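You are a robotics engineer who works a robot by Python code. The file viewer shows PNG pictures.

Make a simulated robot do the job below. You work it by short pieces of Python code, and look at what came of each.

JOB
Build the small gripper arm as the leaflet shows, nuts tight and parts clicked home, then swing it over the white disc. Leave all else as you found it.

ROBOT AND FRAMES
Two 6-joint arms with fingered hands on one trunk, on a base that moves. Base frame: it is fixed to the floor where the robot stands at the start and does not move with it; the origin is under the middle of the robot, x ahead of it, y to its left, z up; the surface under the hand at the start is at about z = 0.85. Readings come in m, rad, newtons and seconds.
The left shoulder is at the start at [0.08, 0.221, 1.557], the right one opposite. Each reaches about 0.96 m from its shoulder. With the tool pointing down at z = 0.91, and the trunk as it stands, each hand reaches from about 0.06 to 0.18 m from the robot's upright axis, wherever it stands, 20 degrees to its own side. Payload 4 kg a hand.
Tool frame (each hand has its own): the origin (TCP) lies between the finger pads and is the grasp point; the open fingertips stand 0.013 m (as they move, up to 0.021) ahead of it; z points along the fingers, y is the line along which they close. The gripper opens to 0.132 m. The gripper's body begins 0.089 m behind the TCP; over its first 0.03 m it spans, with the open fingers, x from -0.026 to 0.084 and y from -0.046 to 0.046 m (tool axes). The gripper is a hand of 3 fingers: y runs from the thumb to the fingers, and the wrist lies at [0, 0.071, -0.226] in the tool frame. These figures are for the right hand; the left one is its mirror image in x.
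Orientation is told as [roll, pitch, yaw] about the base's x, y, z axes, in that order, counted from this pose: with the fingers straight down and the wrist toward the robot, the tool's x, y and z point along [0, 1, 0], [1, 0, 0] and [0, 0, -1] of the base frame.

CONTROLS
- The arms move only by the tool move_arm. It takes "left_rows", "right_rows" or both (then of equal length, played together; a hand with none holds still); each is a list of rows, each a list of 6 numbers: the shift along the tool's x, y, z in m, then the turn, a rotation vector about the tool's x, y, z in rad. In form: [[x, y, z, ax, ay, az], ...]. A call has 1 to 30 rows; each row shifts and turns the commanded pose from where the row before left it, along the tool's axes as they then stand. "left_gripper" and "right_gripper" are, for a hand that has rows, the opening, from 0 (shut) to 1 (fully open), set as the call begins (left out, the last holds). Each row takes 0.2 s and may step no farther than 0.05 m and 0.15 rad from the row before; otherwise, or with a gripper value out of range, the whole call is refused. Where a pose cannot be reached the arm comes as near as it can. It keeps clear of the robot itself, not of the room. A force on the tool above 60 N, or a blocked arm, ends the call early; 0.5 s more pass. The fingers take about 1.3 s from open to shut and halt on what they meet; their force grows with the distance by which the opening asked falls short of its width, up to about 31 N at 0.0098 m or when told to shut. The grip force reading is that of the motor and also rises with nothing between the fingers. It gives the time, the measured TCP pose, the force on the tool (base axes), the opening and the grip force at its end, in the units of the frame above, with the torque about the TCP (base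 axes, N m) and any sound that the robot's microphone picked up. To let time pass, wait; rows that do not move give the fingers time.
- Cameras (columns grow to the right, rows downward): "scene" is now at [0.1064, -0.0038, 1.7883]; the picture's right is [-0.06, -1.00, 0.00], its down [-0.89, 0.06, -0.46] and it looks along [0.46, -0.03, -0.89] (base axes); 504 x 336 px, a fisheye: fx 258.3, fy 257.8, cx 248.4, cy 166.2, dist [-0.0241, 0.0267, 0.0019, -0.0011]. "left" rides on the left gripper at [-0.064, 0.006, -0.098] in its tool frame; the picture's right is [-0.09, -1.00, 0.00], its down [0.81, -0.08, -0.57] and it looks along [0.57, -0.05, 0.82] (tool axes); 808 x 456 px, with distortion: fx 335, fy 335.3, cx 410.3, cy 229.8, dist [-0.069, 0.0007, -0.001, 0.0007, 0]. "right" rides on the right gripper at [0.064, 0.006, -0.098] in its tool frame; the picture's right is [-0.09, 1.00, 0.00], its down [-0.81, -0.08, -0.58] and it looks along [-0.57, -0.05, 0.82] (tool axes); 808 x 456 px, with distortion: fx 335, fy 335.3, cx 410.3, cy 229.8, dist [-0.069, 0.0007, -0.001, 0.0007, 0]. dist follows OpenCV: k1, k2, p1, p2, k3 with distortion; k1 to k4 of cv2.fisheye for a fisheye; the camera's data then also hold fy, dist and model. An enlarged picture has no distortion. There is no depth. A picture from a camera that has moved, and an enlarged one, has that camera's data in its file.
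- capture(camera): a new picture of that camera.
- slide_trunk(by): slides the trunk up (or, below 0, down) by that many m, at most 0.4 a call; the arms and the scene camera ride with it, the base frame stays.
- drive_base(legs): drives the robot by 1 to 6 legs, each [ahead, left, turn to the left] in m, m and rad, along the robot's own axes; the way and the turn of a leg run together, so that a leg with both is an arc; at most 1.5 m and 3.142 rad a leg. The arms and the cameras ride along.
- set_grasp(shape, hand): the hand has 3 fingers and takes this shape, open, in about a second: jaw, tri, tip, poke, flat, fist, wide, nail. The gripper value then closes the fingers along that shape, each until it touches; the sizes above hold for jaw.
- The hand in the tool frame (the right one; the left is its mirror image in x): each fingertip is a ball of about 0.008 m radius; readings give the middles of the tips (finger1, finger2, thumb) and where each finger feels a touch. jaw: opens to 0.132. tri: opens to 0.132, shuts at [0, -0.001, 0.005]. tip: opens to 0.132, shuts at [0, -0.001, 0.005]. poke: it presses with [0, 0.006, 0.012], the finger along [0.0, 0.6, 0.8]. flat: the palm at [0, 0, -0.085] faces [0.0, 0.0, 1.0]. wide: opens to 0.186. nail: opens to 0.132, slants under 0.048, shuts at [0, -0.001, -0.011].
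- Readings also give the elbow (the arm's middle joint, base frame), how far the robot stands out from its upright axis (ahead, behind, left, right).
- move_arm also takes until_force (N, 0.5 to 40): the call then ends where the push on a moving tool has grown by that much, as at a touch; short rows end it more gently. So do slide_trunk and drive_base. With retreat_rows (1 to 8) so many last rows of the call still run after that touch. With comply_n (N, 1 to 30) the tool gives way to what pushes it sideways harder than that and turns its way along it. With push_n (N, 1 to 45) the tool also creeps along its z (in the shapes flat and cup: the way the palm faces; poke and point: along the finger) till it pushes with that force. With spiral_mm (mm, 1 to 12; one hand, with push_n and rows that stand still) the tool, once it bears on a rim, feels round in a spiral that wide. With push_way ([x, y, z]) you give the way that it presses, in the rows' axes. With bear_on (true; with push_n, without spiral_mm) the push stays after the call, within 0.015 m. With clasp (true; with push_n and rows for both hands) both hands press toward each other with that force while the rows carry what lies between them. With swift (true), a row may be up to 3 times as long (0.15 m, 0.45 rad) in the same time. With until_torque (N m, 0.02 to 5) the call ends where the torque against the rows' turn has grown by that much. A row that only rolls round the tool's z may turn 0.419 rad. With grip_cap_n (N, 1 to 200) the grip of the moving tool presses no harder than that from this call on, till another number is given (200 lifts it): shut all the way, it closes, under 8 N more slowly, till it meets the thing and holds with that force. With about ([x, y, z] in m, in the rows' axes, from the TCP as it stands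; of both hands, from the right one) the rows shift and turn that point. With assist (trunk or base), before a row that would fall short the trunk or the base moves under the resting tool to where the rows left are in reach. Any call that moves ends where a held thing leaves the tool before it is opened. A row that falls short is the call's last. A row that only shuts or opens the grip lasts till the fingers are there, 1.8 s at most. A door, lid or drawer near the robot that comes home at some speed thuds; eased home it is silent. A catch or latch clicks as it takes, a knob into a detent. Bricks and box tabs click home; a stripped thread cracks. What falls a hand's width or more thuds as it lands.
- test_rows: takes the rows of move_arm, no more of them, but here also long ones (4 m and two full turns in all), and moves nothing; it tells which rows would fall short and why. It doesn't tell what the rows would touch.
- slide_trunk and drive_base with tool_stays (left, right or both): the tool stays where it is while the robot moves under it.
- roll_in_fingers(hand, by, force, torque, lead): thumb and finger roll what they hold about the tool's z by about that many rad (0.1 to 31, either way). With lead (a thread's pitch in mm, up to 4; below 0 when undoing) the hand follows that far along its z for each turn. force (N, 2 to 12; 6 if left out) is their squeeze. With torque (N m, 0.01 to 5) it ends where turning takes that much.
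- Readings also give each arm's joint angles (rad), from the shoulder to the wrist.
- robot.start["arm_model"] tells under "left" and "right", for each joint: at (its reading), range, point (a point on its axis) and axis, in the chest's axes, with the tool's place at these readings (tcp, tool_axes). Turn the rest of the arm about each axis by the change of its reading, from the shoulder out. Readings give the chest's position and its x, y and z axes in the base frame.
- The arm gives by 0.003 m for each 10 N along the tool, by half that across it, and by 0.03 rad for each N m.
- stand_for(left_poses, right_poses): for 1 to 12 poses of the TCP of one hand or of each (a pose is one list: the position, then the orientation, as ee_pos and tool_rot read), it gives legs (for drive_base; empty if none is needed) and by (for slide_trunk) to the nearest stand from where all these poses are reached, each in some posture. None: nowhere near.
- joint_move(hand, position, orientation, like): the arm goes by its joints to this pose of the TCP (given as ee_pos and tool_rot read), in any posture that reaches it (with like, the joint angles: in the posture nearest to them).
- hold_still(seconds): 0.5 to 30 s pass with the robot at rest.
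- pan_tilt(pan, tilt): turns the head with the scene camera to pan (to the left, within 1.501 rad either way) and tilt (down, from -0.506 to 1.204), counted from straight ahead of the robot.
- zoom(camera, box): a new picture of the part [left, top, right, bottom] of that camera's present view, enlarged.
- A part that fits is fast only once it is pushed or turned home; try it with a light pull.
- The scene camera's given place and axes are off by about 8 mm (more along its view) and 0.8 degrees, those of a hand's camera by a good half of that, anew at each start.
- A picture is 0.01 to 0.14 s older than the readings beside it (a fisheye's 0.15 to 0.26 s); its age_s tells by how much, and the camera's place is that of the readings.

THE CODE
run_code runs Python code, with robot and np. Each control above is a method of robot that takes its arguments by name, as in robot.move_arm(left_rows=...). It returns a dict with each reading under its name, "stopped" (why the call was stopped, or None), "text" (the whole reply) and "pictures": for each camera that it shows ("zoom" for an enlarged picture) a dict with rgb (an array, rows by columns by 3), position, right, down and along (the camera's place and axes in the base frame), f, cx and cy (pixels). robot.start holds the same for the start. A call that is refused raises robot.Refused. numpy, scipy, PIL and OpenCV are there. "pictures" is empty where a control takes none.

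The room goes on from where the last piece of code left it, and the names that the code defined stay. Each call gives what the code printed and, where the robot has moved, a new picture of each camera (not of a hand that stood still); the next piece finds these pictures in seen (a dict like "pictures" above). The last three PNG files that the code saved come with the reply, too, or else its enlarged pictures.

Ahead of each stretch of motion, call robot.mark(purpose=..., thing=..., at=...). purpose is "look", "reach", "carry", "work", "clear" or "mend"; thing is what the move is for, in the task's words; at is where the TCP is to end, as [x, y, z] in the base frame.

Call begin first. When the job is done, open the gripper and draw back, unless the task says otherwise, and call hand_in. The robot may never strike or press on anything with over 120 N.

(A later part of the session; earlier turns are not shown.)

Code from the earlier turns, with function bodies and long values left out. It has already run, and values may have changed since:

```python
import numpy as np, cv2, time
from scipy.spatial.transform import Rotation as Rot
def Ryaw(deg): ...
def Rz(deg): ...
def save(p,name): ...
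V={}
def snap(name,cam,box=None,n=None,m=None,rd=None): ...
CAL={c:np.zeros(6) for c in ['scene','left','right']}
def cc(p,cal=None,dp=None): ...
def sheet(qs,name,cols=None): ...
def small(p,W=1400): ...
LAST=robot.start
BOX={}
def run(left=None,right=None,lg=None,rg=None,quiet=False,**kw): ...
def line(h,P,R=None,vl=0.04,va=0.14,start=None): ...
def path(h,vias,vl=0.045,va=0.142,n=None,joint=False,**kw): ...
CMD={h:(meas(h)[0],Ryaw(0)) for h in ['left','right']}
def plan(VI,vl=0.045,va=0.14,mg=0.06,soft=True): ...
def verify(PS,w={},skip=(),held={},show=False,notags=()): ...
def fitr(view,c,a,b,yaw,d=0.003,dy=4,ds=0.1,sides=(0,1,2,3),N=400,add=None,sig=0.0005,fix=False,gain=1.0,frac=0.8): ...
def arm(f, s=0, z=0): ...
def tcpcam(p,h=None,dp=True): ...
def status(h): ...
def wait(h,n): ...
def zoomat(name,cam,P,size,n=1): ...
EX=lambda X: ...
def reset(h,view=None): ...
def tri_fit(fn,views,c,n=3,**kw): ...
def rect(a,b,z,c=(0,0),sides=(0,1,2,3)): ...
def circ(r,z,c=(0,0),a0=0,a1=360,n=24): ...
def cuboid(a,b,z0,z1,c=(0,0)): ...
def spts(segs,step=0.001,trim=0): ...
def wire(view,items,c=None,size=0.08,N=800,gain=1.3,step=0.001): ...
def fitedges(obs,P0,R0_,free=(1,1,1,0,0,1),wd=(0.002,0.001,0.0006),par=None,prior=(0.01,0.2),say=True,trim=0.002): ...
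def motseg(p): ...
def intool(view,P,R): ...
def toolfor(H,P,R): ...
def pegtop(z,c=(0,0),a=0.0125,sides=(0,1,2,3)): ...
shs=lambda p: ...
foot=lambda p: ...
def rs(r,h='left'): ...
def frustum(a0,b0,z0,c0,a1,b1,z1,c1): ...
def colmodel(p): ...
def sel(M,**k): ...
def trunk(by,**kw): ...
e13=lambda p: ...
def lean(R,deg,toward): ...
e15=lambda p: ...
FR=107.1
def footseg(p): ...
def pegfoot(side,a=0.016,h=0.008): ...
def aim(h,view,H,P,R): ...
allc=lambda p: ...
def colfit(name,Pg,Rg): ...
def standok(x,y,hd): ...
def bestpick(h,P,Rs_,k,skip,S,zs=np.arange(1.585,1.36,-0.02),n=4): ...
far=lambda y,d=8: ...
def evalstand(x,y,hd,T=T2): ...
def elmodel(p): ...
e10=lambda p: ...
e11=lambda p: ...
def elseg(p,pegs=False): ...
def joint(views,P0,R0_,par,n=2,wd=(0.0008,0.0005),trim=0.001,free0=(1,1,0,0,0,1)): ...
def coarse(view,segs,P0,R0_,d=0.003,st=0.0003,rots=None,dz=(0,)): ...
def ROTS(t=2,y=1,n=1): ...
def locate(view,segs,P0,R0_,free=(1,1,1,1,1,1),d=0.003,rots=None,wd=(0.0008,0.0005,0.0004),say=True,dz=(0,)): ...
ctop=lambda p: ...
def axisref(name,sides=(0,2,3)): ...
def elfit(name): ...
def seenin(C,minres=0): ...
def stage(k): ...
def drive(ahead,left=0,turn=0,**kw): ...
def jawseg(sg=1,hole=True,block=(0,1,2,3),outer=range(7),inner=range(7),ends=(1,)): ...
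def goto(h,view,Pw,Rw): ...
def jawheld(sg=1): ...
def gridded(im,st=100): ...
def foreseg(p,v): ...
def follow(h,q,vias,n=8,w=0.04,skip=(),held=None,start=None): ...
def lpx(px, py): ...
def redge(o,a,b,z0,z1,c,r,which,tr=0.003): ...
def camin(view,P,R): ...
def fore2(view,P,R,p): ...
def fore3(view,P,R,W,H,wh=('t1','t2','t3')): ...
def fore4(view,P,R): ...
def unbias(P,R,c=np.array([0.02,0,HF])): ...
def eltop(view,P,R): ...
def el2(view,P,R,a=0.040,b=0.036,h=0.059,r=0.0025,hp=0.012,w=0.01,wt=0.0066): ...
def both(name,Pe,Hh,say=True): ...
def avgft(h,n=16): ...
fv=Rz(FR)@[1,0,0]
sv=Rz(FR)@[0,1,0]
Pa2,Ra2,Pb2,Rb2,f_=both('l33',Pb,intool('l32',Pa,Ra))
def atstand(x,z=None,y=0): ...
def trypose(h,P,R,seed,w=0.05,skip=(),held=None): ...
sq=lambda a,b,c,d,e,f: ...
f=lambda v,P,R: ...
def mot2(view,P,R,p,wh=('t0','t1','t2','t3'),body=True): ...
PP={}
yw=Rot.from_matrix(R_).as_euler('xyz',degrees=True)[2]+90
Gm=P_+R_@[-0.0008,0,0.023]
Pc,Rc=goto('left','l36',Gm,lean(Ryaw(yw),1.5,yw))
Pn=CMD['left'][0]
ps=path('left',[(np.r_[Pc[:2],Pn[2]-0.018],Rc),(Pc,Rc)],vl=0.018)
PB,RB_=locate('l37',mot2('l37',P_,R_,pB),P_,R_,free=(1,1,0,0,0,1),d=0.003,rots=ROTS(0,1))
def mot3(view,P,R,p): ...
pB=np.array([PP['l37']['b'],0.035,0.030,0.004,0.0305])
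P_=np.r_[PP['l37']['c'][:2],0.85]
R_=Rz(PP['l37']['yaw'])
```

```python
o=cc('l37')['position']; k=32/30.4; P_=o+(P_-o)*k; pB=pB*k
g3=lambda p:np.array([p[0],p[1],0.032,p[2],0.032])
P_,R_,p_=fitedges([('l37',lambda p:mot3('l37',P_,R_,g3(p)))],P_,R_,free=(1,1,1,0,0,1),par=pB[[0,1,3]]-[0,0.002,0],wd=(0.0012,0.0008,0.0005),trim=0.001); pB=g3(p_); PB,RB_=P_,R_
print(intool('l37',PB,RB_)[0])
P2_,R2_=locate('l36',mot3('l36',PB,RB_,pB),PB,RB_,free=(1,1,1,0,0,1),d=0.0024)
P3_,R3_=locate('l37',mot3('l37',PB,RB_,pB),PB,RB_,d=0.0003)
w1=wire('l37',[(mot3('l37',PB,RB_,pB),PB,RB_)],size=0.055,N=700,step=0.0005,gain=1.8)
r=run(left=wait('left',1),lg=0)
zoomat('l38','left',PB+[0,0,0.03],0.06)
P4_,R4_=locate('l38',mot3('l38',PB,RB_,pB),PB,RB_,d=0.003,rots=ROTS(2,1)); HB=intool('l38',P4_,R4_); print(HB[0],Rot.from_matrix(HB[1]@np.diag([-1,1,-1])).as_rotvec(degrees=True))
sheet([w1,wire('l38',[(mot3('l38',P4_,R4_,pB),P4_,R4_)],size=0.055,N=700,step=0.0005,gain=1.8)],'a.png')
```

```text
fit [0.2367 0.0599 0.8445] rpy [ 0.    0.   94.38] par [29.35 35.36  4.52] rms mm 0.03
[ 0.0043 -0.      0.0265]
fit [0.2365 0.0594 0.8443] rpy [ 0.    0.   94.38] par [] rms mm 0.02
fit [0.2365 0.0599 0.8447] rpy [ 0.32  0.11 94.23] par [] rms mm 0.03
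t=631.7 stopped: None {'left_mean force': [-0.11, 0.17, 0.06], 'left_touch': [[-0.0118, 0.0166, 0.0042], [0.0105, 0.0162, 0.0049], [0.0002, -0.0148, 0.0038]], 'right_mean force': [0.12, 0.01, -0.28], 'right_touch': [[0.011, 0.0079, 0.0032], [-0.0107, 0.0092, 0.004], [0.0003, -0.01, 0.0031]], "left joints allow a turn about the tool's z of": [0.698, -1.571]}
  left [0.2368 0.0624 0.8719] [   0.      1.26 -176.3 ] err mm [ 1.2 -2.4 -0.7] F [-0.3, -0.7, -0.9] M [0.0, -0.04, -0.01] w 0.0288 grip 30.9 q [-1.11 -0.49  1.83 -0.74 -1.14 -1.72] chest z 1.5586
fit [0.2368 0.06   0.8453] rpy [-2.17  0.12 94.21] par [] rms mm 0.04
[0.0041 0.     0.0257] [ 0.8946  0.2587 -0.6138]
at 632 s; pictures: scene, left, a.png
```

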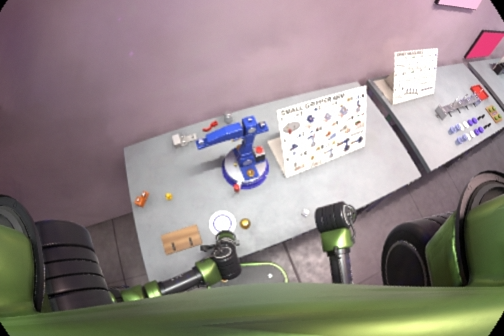

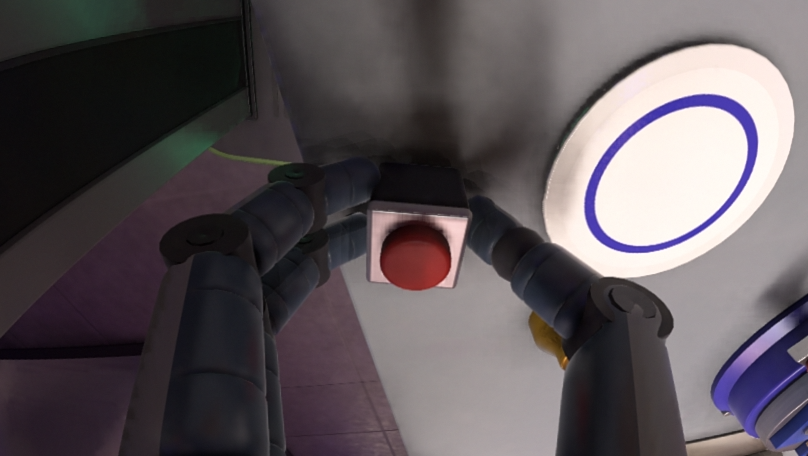

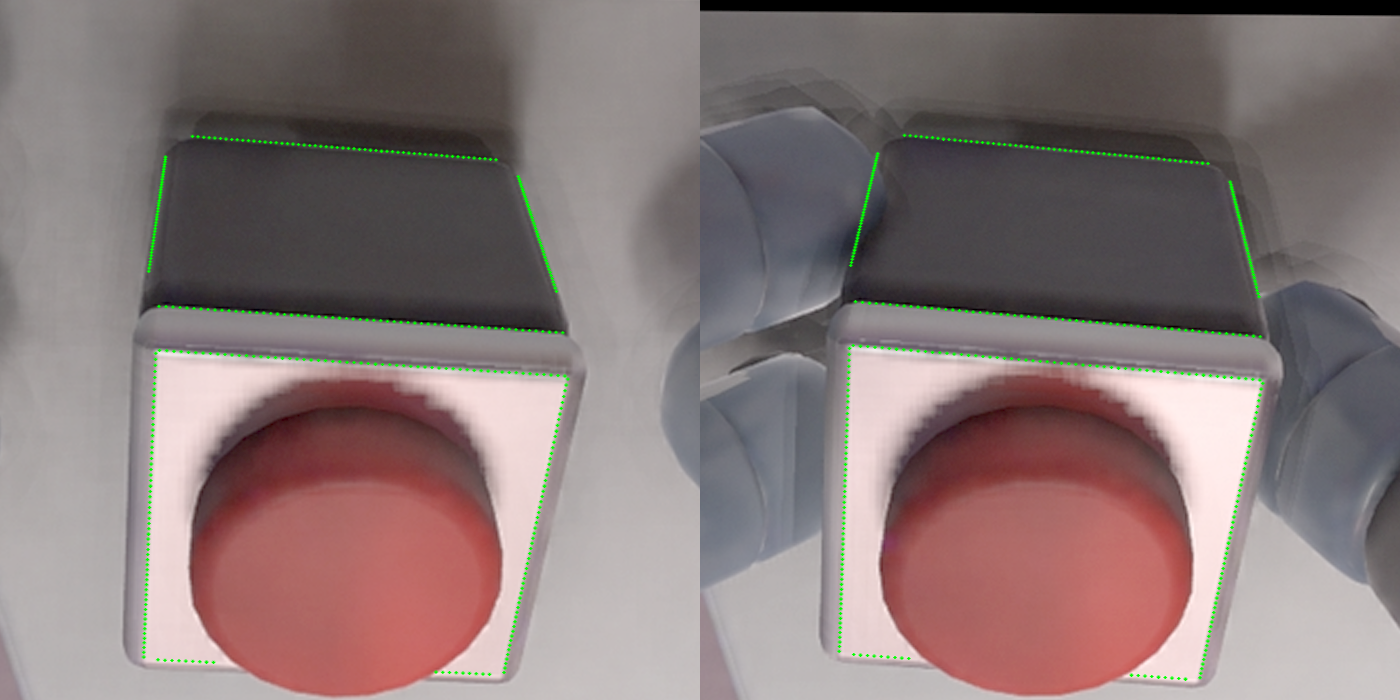

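```python
snap('l38b','left',box=[280,120,560,310],n=1,m=1)
def tipsegs(view,r):
    Pt_,Rt_=tcpcam(view);o=cc(view)['position'];S=[]
    for t in r[V[view]['cam']+'_fingertips']:
        c=Pt_+Rt_@np.array(t);d=(c-o)/np.linalg.norm(c-o);a=np.cross(d,[0,0,1]);a/=np.linalg.norm(a);b=np.cross(d,a);th=np.linspace(0,2*np.pi,25)
        p=c+0.008*(np.outer(np.cos(th),a)+np.outer(np.sin(th),b));S+=list(zip(p[:-1],p[1:]))
    return S
print(LAST['left_fingertips'],CAL)
q=wire('l38b',[(tipsegs('l38b',LAST),np.zeros(3),np.eye(3)),(cuboid(0.032,0.032,0,pB[1]),P4_,R4_,(255,255,0))],size=0.085,N=900,gain=1.8)
q2=wire('l25',[(tipsegs('l25',V['l25']['rd']),np.zeros(3),np.eye(3))],size=0.1,N=900,gain=1.8)
sheet([q,q2],'a.png')
```

```text
[[-0.0116, 0.0219, 0.0046], [0.012, 0.0223, 0.0054], [-0.0005, -0.0214, 0.0017]] {'scene': array([-0.0109, -0.0014, -0.0091, -0.0078, -0.0034, -0.0193]), 'left': array([-0.0035, -0.0006, -0.0054, -0.0027, -0.0027,  0.0009]), 'right': array([ 0.0008, -0.0018, -0.0016, -0.0014,  0.0026, -0.0017])}
at 632 s; pictures: a.png
```

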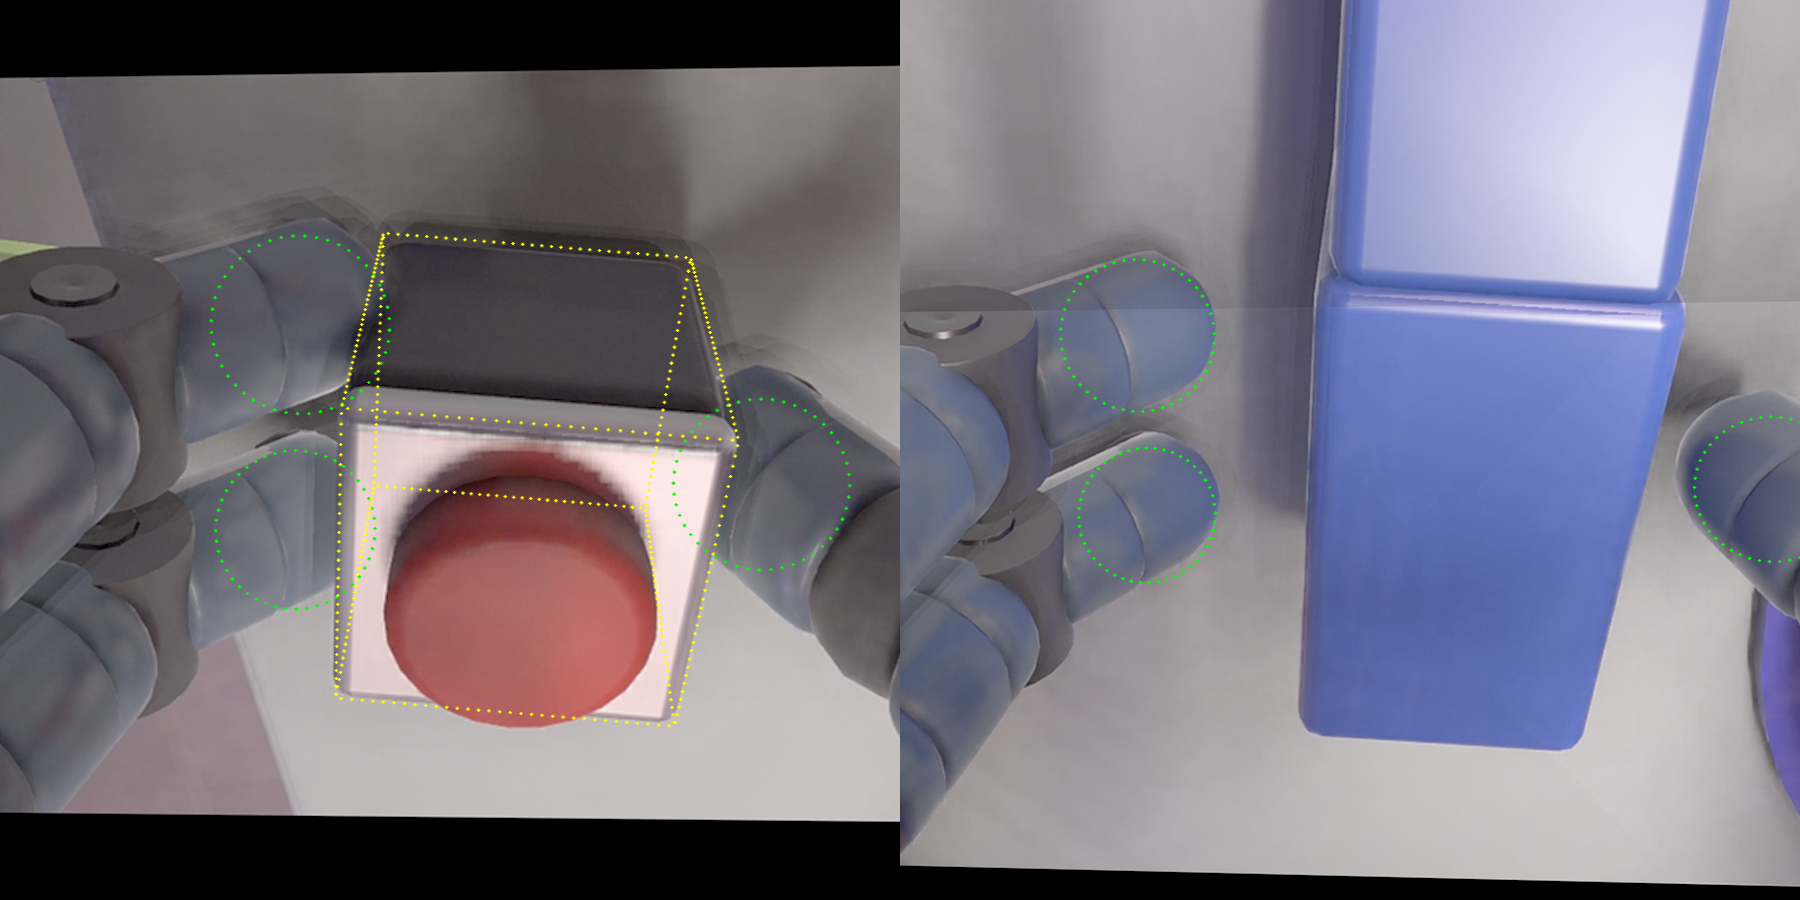

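```python
robot.mark(purpose='mend',thing='small motor',at=[0.2368,0.060,0.871])
Pc,Rc=CMD['left']; Pn=Pc+Rc@[0.0036,0,0.0015]
r=run(left=[(Pc,Rc),(Pc,Rc),((Pc+Pn)/2,Rc),(Pn,Rc)],lg=0.040/0.132,quiet=True)
r=run(left=wait('left',1),lg=0)
zoomat('l39','left',PB+[0,0,0.03],0.06)
P4_,R4_=locate('l39',mot3('l39',P4_,R4_,pB),P4_,R4_,d=0.003,rots=ROTS(2,1)); HB=intool('l39',P4_,R4_); print(HB[0],Rot.from_matrix(HB[1]@np.diag([-1,1,-1])).as_rotvec(degrees=True))
save(wire('l39',[(mot3('l39',P4_,R4_,pB),P4_,R4_)],size=0.065,N=800,step=0.0005,gain=1.8),'a.png')
```

```text
t=634.8 stopped: None {'left_mean force': [-0.08, 0.15, 0.21], 'left_touch': [[-0.0127, 0.016, 0.005], [0.0103, 0.0163, 0.0054], [0.0003, -0.015, 0.0029]], 'right_mean force': [0.03, 0.11, 0.04], 'right_touch': [[0.0117, 0.0074, 0.0036], [-0.0108, 0.0082, 0.0036], [-0.0002, -0.01, 0.0035]], "left joints allow a turn about the tool's z of": [0.698, -1.571]}
  left [0.2374 0.0596 0.8701] [   0.      1.26 -176.3 ] err mm [ 1.5 -1.6 -1. ] F [0.5, -0.4, -0.3] M [0.03, -0.01, 0.0] w 0.0288 grip 31.2 q [-1.11 -0.48  1.82 -0.74 -1.14 -1.71] chest z 1.5586
fit [0.2376 0.0598 0.8457] rpy [-2.9   0.01 94.14] par [] rms mm 0.04
[ 0.0009 -0.0003  0.0234] [ 1.6056  0.2039 -0.5979]
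at 635 s; pictures: scene, left, a.png
```

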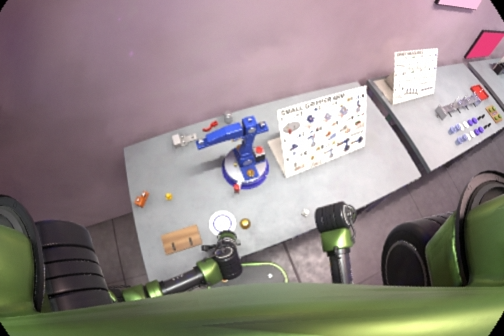

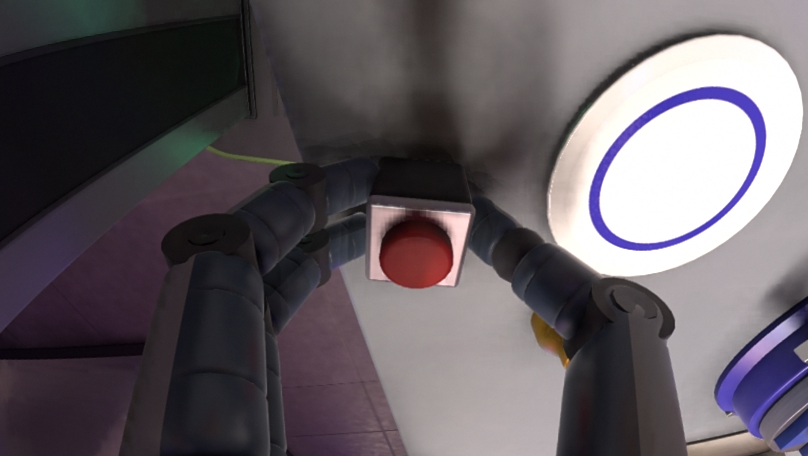

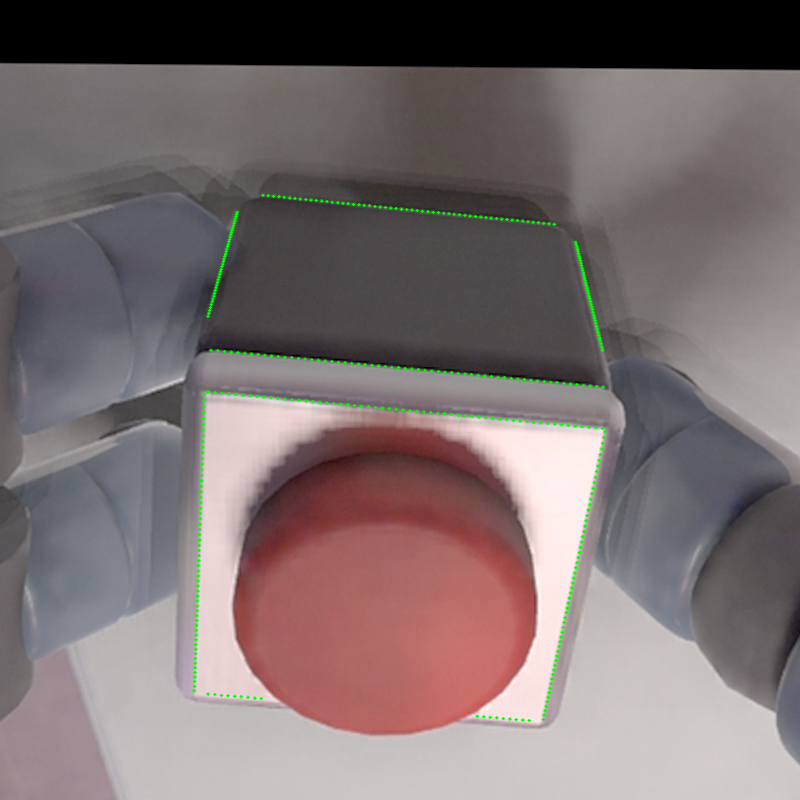

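```python
BOX.pop('motorB',None); hb=[((0,0,0.006),0.023)]
Pt,Rt=toolfor(HB,arm(-0.059-0.007,0,1.132+0.012),Rz(FR)); Pc,Rc=CMD['left']
PS=plan({'left':[(Pc+[0.003,0,0.04],Rc),([0.38,0.0,1.06],Ryaw(190)),(Pt+sv*0.07+[0,0,0.008],Rt),(Pt,Rt)]}); verify(PS,held={'left':hb},skip=('table',))
robot.mark(purpose='carry',thing='small motor',at=[float(v) for v in toolfor(HB,arm(-0.059,0,1.114),Rz(FR))[0]])
r=run(**PS)
snap('l40','left',box=[290,0,530,310],n=1,m=2); save(small(V['l40'],1000),'a.png'); status('left')
```

```text
left 15 rows; joint margin 0.25, largest joint step 0.13 bad [] clearance (0.0062, 'm_el', 'held', 14) end q [-0.61  0.57  1.49 -0.51 -1.61 -2.39]
arm to arm 0.1177 [(np.float64(0.0436), np.float64(0.0279))]
every row is in reach
t=639.1 stopped: None {'left_touch': [[-0.0122, 0.0167, 0.0046], [0.0103, 0.0153, 0.0044], [-0.0005, -0.0158, 0.0027]], 'right_touch': [[0.0107, 0.008, 0.0037], [-0.0115, 0.0089, 0.0041], [-0.0003, -0.01, 0.0033]], "left joints allow a turn about the tool's z of": [0.524, -0.873]}
  left [ 0.5941 -0.078   1.1657] [   0.     -1.55 -163.46] err mm [ 3.3 -2.2 -1.7] F [-0.4, 1.2, -0.5] M [0.01, -0.03, 0.03] w 0.0292 grip 31.1 q [-0.61  0.56  1.51 -0.51 -1.61 -2.38] chest z 1.5589
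left cam tcp [ 0.5925 -0.0775  1.1658] [  -0.06   -1.59 -163.47] | read [ 0.5941 -0.078   1.1657] [   0.     -1.55 -163.46] | cmd [ 0.5908 -0.0758  1.1674] [  -0.2    -1.61 -163.5 ] | cam-cmd [ 1.7 -1.7 -1.6] read-cmd [ 3.3 -2.2 -1.7]
at 639 s; pictures: scene, left, a.png
```

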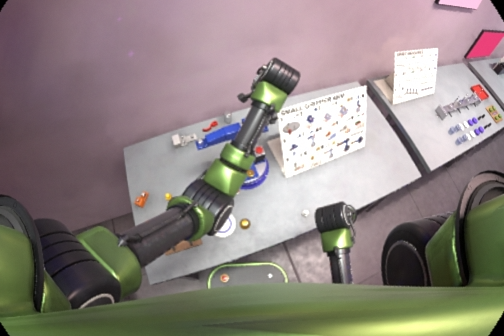

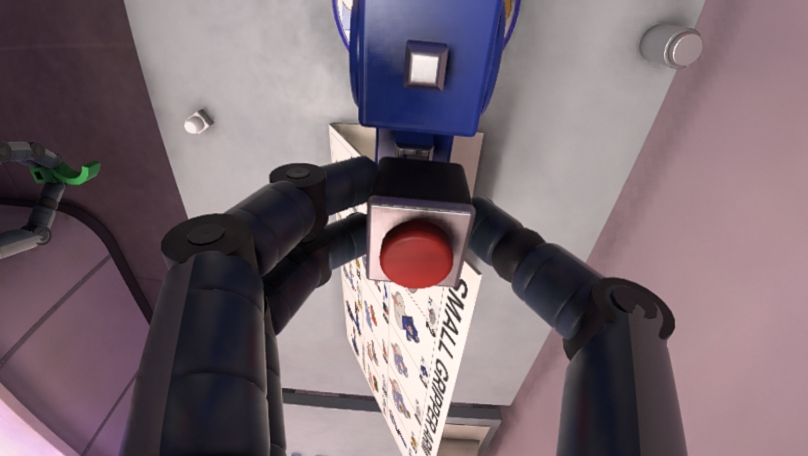

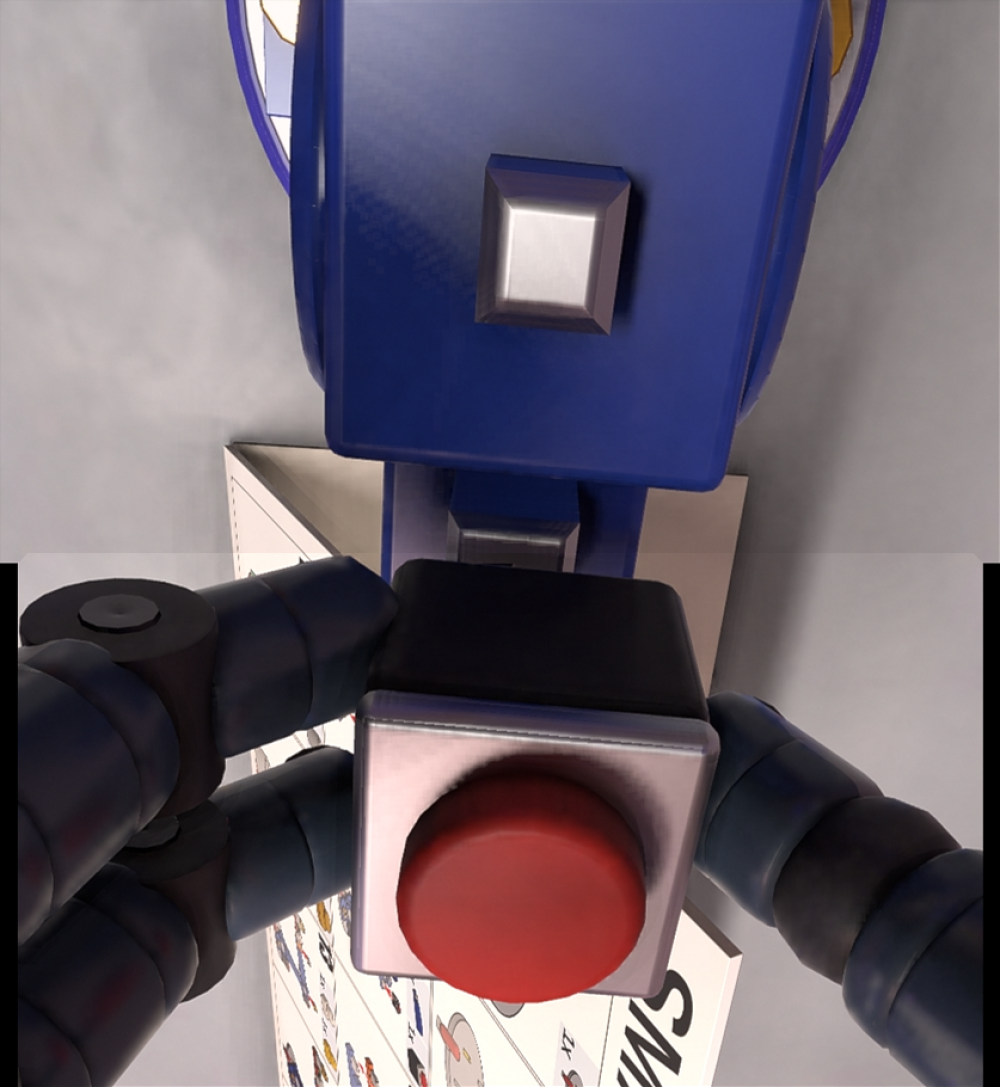

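```python
def el3(view,P,R,h=0.059,hp=0.0117,w=0.01):
    t1,t2,t3=redge(camin(view,P,R),0.040,0.036,0,h,(0,0),0.0025,['t1','t2','t3']); m=lambda s,u:s[0]+(s[1]-s[0])*u
    return [(m(t1,.3),m(t1,1)),(m(t3,0),m(t3,.15)),t2]+rect(w,w,h,sides=(0,))+rect(w,w,h+hp-0.002,sides=(1,2,3))
def mot4(view,P,R,p=None):
    ai,h,b,t,a=pB if p is None else p;o=camin(view,P,R);m=lambda s,u:s[0]+(s[1]-s[0])*u
    t1,t2,t3=redge(o,a,a,h-t,h,(0,0),0.0013,['t1','t2','t3'])
    S=[t1,t3,(m(t2,0),m(t2,.2)),(m(t2,.8),m(t2,1))]+redge(o,a,a,h-t,h,(0,0),0.001,['b0'])+redge(o,b,b,0,h-t,(0,0),0.002,['b0'])
    return S+[(s[0],s[0]+(s[1]-s[0])*0.8) for s in redge(o,b,b,0,h-t,(0,0),0.002,['v0'])]
locate('l39',mot4('l39',P4_,R4_),P4_,R4_,d=0.0003)
def bothB(name,Pe,Hh):
    Pt_,Rt_=tcpcam(name); Ph,Rh=Pt_+Rt_@Hh[0],Rt_@Hh[1]
    Pa,Ra=locate(name,mot4(name,Ph,Rh),Ph,Rh,d=0.0006)
    Pb,Rb=locate(name,el3(name,Pe,Rz(FR)),Pe,Rz(FR),free=(1,1,1,0,0,1),d=0.003,dz=(-0.002,0,0.002),wd=(0.0006,0.0004,0.0003,0.0003))
    d=Rz(-FR)@(Pa-(Pb+Rz(FR)@[-0.044,0,0.0269])); print('socket minus peg top (front, left, up) mm',(d*1000).round(2),'turn',Rot.from_matrix(Rb.T@Ra).as_rotvec(degrees=True).round(2))
    peg=rect(0.016,0.016,0.0269-0.003,(-0.044,0))+rect(0.0124,0.0124,0.0269,(-0.044,0))+rect(0.016,0.016,0.009,(-0.044,0),sides=(0,))+rect(0.124,0.036,0.009,sides=(1,3))
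    save(wire(name,[(el3(name,Pb,Rb),Pb,Rb),(peg,Pb,Rb,(255,255,0)),(mot4(name,Pa,Ra),Pa,Ra,(0,255,255))],c=Pb+Rb@[-0.03,0,0.05],size=0.11,N=1200,gain=1.8),'a.png')
    return Pa,Ra,Pb,Rb
Pa,Ra,Pb,Rb=bothB('l40',Pb2,HB)
```

```text
fit [0.2375 0.0596 0.8452] rpy [-2.09 -0.17 93.68] par [] rms mm 0.03
fit [ 0.5922 -0.0783  1.1434] rpy [  0.15   0.29 106.99] par [] rms mm 0.04
fit [ 0.574  -0.0293  1.105 ] rpy [  0.     0.   106.84] par [] rms mm 0.02
socket minus peg top (front, left, up) mm [-8.17 -3.04 11.55] turn [0.15 0.29 0.15]
at 639 s; pictures: a.png
```

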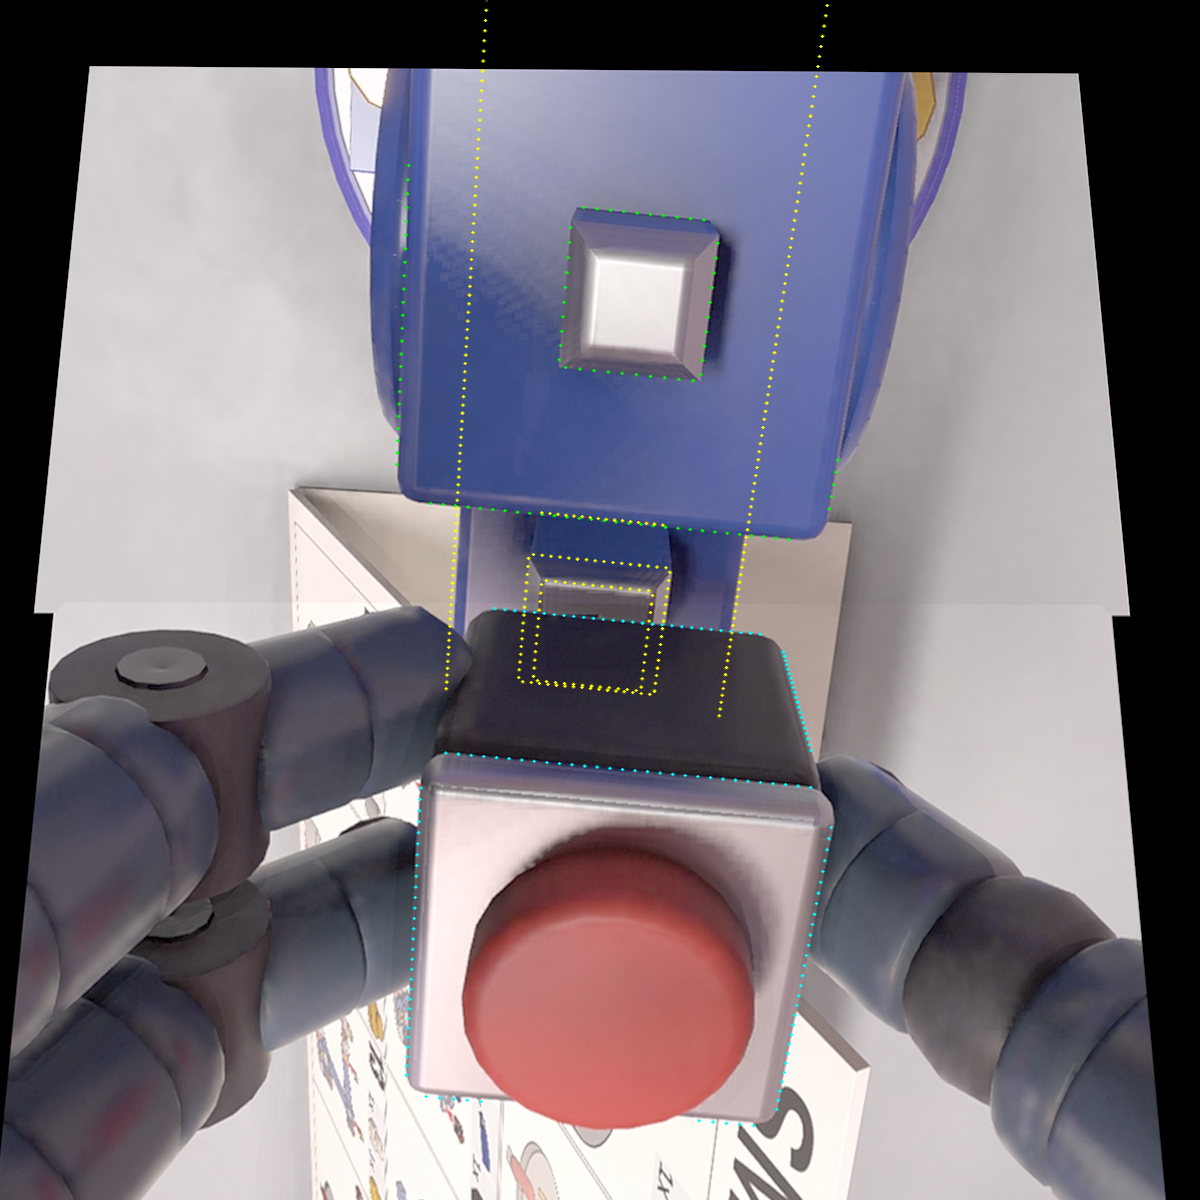

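```python
HB=intool('l40',Pa,Ra)
Pc,Rc=aim('left','l40',HB,Pb+Rz(FR)@[-0.0445,0,0.0269+0.004],Rz(FR-0.1))
r=run(left=line('left',Pc,Rc,vl=0.005),until_force=3)
snap('l41','left',box=[290,0,530,310],n=1,m=2)
Pa,Ra,Pb,Rb=bothB('l41',Pb,HB)
```

```text
t=640.3 stopped: None {'left_touch': [[-0.0116, 0.0158, 0.0045], [0.0109, 0.0162, 0.0046], [-0.0001, -0.0158, 0.0029]], 'right_touch': [[0.0114, 0.0071, 0.0046], [-0.0107, 0.0086, 0.0034], [0.0007, -0.0098, 0.0033]], "left joints allow a turn about the tool's z of": [0.524, -0.698]}
  left [ 0.5876 -0.0718  1.1587] [  -0.52   -1.43 -163.46] err mm [ 1.9 -2.3 -1.1] F [0.5, -0.1, -1.4] M [0.02, 0.02, -0.01] w 0.0292 grip 31.0 q [-0.61  0.54  1.53 -0.52 -1.61 -2.39] chest z 1.5589
fit [ 0.5883 -0.0718  1.1377] rpy [ -0.77   1.27 106.86] par [] rms mm 0.03
fit [ 0.5754 -0.0287  1.1056] rpy [  0.     0.   106.99] par [] rms mm 0.03
socket minus peg top (front, left, up) mm [-0.99  0.41  5.26] turn [-0.77  1.27 -0.12]
at 640 s; pictures: scene, left, a.png
```

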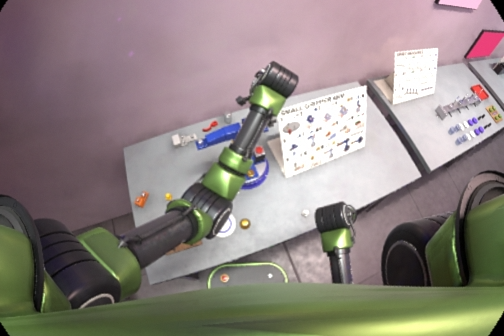

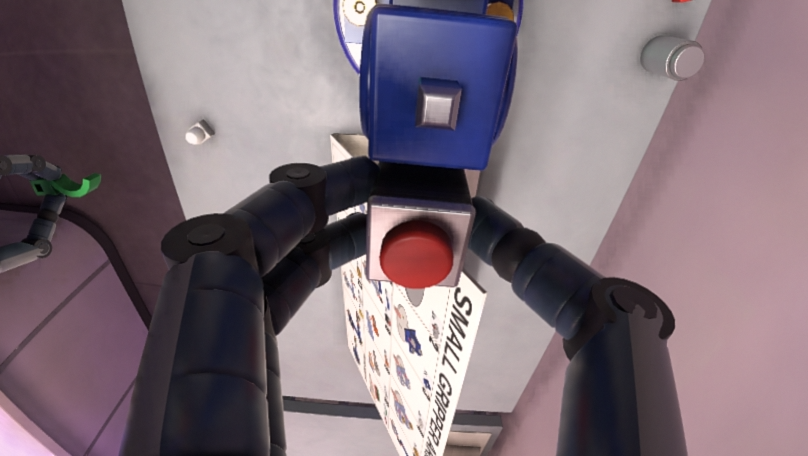

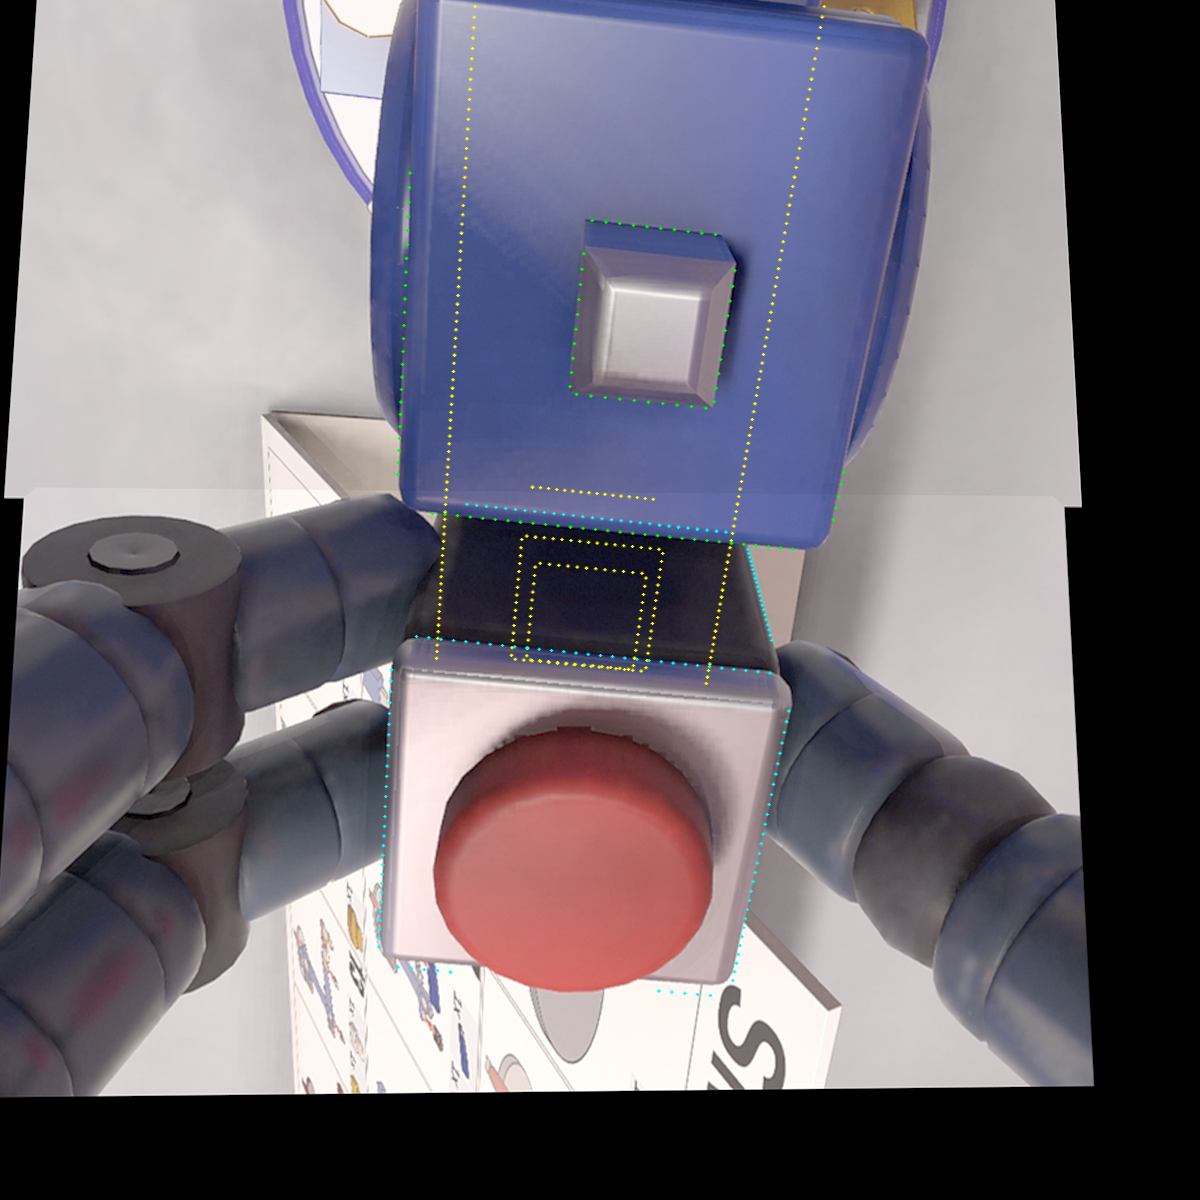

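```python
def relB(name,Pb):
    Pt_,Rt_=tcpcam(name); d=Rz(-FR)@(Pt_+Rt_@HB[0]-(Pb+Rz(FR)@[-0.044,0,0.0269])); print('socket minus peg top',(d*1000).round(2),Rot.from_matrix(Rz(-FR)@Rt_@HB[1]).as_rotvec(degrees=True).round(2))
relB('l41',Pb)
Pc,Rc=aim('left','l41',HB,Pb+Rz(FR)@[-0.0443,0,0.0269+0.0025],Rz(FR-0.1)); print((Pc-CMD['left'][0])*1000)
robot.mark(purpose='work',thing='small motor',at=[float(Pc[0]),float(Pc[1]),float(Pc[2]-0.02)])
ps=line('left',Pc,Rc,vl=0.0015)+[(Pc-[0,0,0.0012*k],Rc) for k in range(1,8)]+[(Pc-[0,0,0.0084+0.002*k],Rc) for k in range(1,4)]
r=run(left=ps,until_force=3); rs(r); print(Rz(-FR)@r['left_ft_force'])
snap('l42','left',box=[290,20,530,310],n=1,m=2)
Pb,Rb=locate('l42',el3('l42',Pb,Rz(FR)),Pb,Rz(FR),free=(1,1,1,0,0,1),d=0.003,dz=(-0.002,0,0.002),wd=(0.0006,0.0004,0.0003,0.0003)); relB('l42',Pb)
Pt_,Rt_=tcpcam('l42');Pa,Ra=Pt_+Rt_@HB[0],Rt_@HB[1]
save(wire('l42',[(el3('l42',Pb,Rb),Pb,Rb),(mot4('l42',Pa,Ra),Pa,Ra,(0,255,255))],c=Pb+Rb@[-0.03,0,0.05],size=0.1,N=900,gain=1.8),'a.png')
```

```text
socket minus peg top [-0.05  0.8   4.88] [-0.02 -0.32 -0.19]
[ 0.8067  0.1134 -2.3832]
t=642.8 stopped: stopped in row 10 (left hand): the force on the tool changed by as much as was asked; the commanded pose now lies on the row's line, as far along as the tool got {'left_touch': [[-0.0115, 0.0162, 0.005], [0.0113, 0.016, 0.0043], [0.0009, -0.0165, 0.0027]], 'right_touch': [[0.0116, 0.0082, 0.0038], [-0.0099, 0.0086, 0.004], [-0.0002, -0.0098, 0.0036]], "left joints allow a turn about the tool's z of": [0.524, -0.873], 'stopped in row 10 (left hand)': "the force on the tool changed by as much as was asked; the commanded pose now lies on the row's line, as far along as the tool got"}
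  left [ 0.5886 -0.0714  1.1505] [  -0.23   -1.72 -163.35] err mm [ 2.1 -2.   7.5] F [-0.5, -1.4, -1.8] M [-0.03, -0.02, 0.03] w 0.0287 grip 31.5 q [-0.61  0.53  1.52 -0.51 -1.59 -2.38] chest z 1.5589
t 642.8 z [0.5886, -0.0714, 1.1505] F [-0.5, -1.4, -1.8] mean None M [-0.03, -0.02, 0.03] heard None stopped in row 10 (left hand): the force on the tool changed
[-1.1911  0.8896 -1.8   ]
fit [ 0.5729 -0.03    1.1065] rpy [  0.     0.   107.02] par [] rms mm 0.02
socket minus peg top [-1.12 -2.42 -5.42] [ 0.31  0.14 -0.16]
at 643 s; pictures: scene, left, a.png
```

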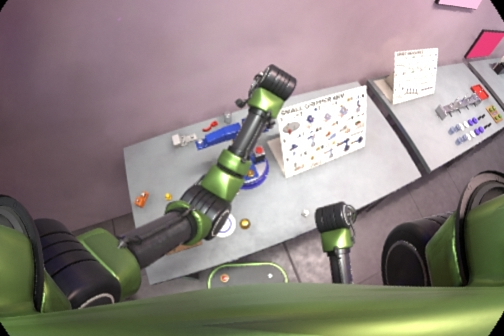

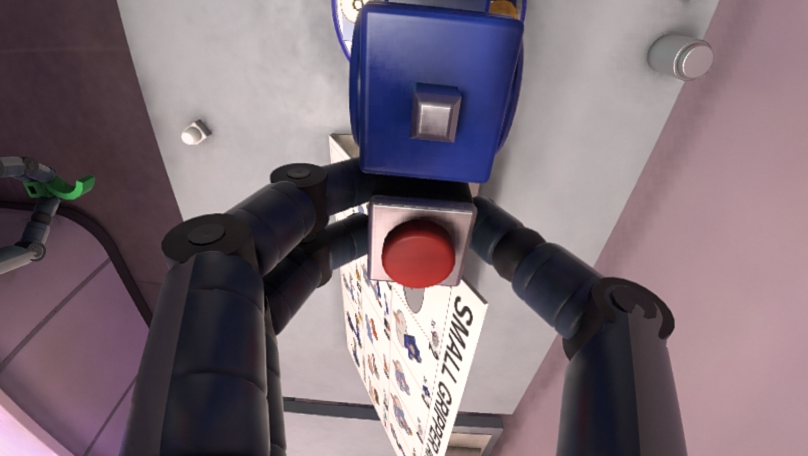

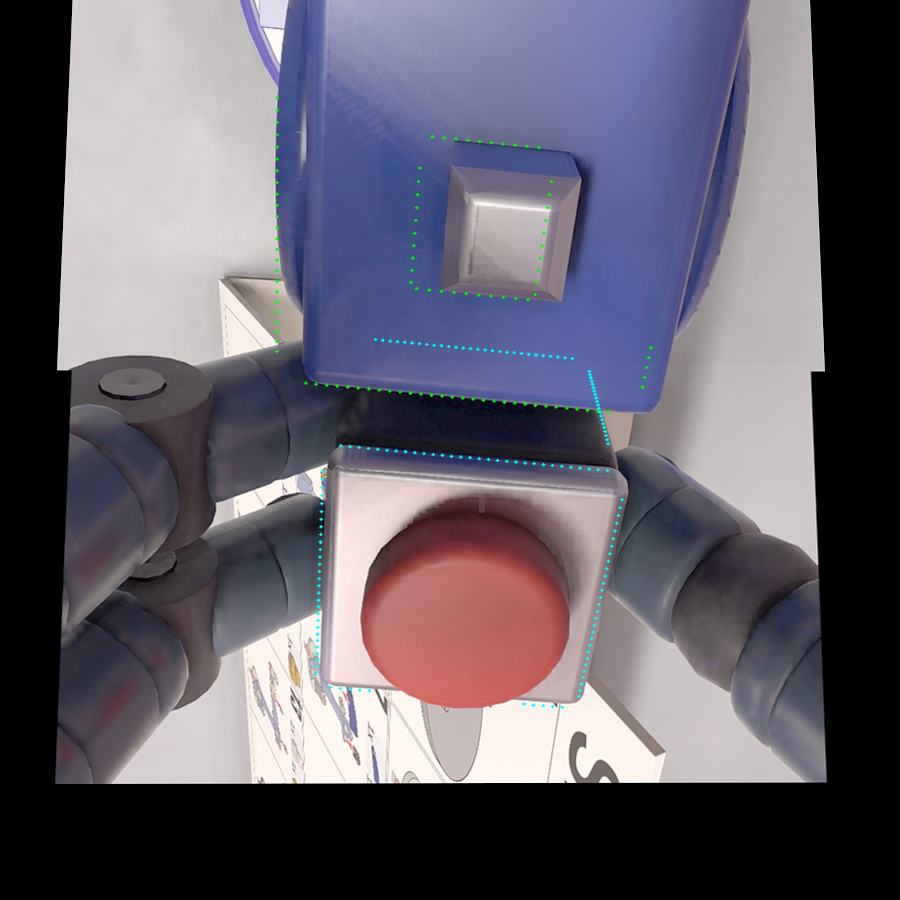

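```python
Pb,Rb=locate('l42',el3('l42',np.array([0.5752,-0.029,1.1056]),Rz(FR)),[0.5752,-0.029,1.1056],Rz(FR),free=(1,1,1,0,0,1),d=0.0012,wd=(0.0006,0.0004,0.0003,0.0003)); relB('l42',Pb)
reset('left','l42'); Pc,Rc=CMD['left']; Pn=Pc-fv*0.0005
ps=[(Pn-[0,0,0.001*k],Rc) for k in range(1,4)]; ps+=[ps[-1]]*4
r=run(left=ps,until_force=8); rs(r); print(Rz(-FR)@r.get('left_mean force',r['left_ft_force']),Rz(-FR)@r['left_moment'])
snap('l43','left',box=[290,20,530,310],n=1,m=2)
Pb,Rb=locate('l43',el3('l43',Pb,Rz(FR)),Pb,Rz(FR),free=(1,1,1,0,0,1),d=0.0015,wd=(0.0006,0.0004,0.0003,0.0003)); relB('l43',Pb)
Pt_,Rt_=tcpcam('l43');Pa,Ra=Pt_+Rt_@HB[0],Rt_@HB[1]
save(wire('l43',[(el3('l43',Pb,Rb),Pb,Rb),(mot4('l43',Pa,Ra),Pa,Ra,(0,255,255))],c=Pb+Rb@[-0.03,0,0.05],size=0.1,N=900,gain=1.8),'a.png')
```

```text
fit [ 0.5752 -0.0296  1.1058] rpy [  0.     0.   106.98] par [] rms mm 0.03
socket minus peg top [-0.84 -0.09 -4.7 ] [ 0.31  0.14 -0.16]
t=644.3 stopped: None {'left_mean force': [2.76, -1.95, 1.21], 'left_touch': [[-0.0118, 0.0165, 0.0052], [0.0111, 0.0162, 0.0054], [0.0007, -0.0155, 0.0028]], 'right_mean force': [-0.09, 0.07, 0.17], 'right_touch': [[0.0106, 0.0075, 0.0039], [-0.0108, 0.0089, 0.0045], [-0.0003, -0.0097, 0.0027]], "left joints allow a turn about the tool's z of": [0.524, -0.873]}
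  left [ 0.5887 -0.0706  1.1479] [  -0.06   -1.6  -163.46] err mm [-0.3  1.6  0.6] F [2.2, -2.5, 0.7] M [-0.02, -0.06, 0.01] w 0.0288 grip 31.1 q [-0.61  0.52  1.53 -0.51 -1.58 -2.37] chest z 1.5589
t 644.3 z [0.5887, -0.0706, 1.1479] F [2.2, -2.5, 0.7] mean [2.76, -1.95, 1.21] M [-0.02, -0.06, 0.01] heard None 
[-2.6753 -2.0646  1.21  ] [-0.0515  0.0368  0.01  ]
fit [ 0.5733 -0.0284  1.1053] rpy [  0.     0.   107.06] par [] rms mm 0.04
socket minus peg top [-0.56  0.63 -6.09] [ 0.17  0.34 -0.09]
at 644 s; pictures: scene, a.png
```

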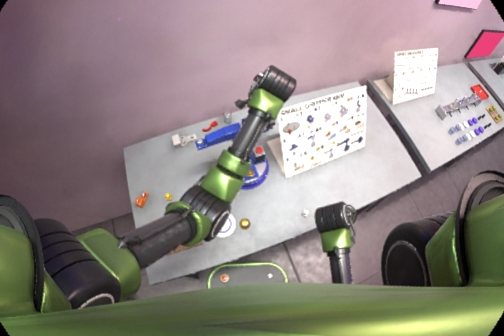

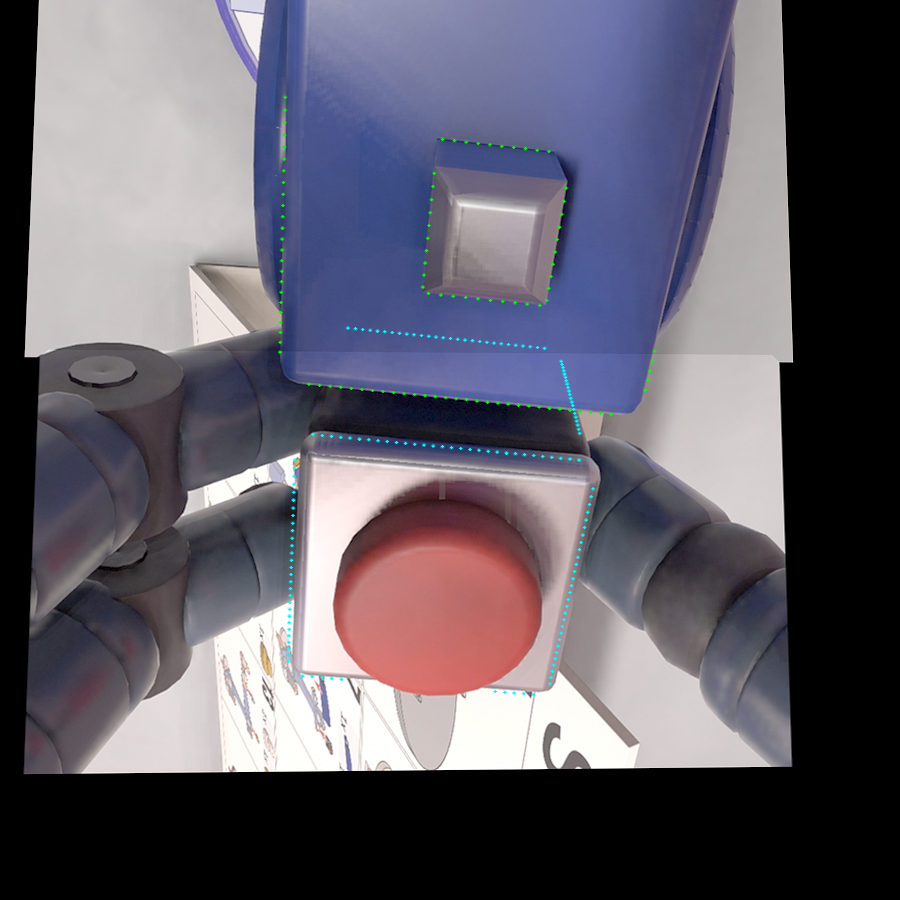

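```python
Pc,Rc=CMD['left']; Pn=Pc-fv*0.0010-sv*0.0007
ps=[(Pn-[0,0,0.0016*k],Rc) for k in range(1,14)]
r=run(left=ps,until_force=9); rs(r); print(Rz(-FR)@r['left_ft_force'],Rz(-FR)@r['left_moment'])
snap('l44','left',box=[290,20,530,310],n=1,m=2)
Pb,Rb=locate('l44',el3('l44',Pb,Rz(FR)),Pb,Rz(FR),free=(1,1,1,0,0,1),d=0.0018,wd=(0.0006,0.0004,0.0003,0.0003)); relB('l44',Pb)
```

```text
t=647.5 stopped: stopped in row 13 (left hand): the force on the tool changed by as much as was asked; the commanded pose now lies on the row's line, as far along as the tool got {'left_touch': [[-0.0123, 0.0159, 0.0055], [0.0116, 0.0158, 0.0049], [0.0004, -0.0159, 0.0026]], 'right_touch': [[0.011, 0.0086, 0.0038], [-0.0102, 0.0091, 0.0038], [0.0, -0.0102, 0.0034]], "left joints allow a turn about the tool's z of": [0.524, -0.873], 'heard': 'snap', 'stopped in row 13 (left hand)': "the force on the tool changed by as much as was asked; the commanded pose now lies on the row's line, as far along as the tool got"}
  left [ 0.5889 -0.0712  1.1354] [  -0.11   -1.26 -163.35] err mm [-1.1  1.7  8.9] F [-0.1, 0.4, 0.9] M [0.06, -0.05, -0.01] w 0.0288 grip 30.8 q [-0.61  0.51  1.5  -0.51 -1.55 -2.35] chest z 1.5588
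t 647.5 z [0.5889, -0.0712, 1.1354] F [-0.1, 0.4, 0.9] mean None M [0.06, -0.05, -0.01] heard snap stopped in row 13 (left hand): the force on the tool changed
[ 0.4117 -0.022   0.9   ] [-0.0654 -0.0426 -0.01  ]
fit [ 0.575  -0.029   1.1047] rpy [  0.     0.   106.92] par [] rms mm 0.03
socket minus peg top [ -1.3    0.44 -19.8 ] [-0.12  0.3  -0.14]
at 647 s; pictures: scene, left, 1154_zoom.png, 1155_zoom.png
```

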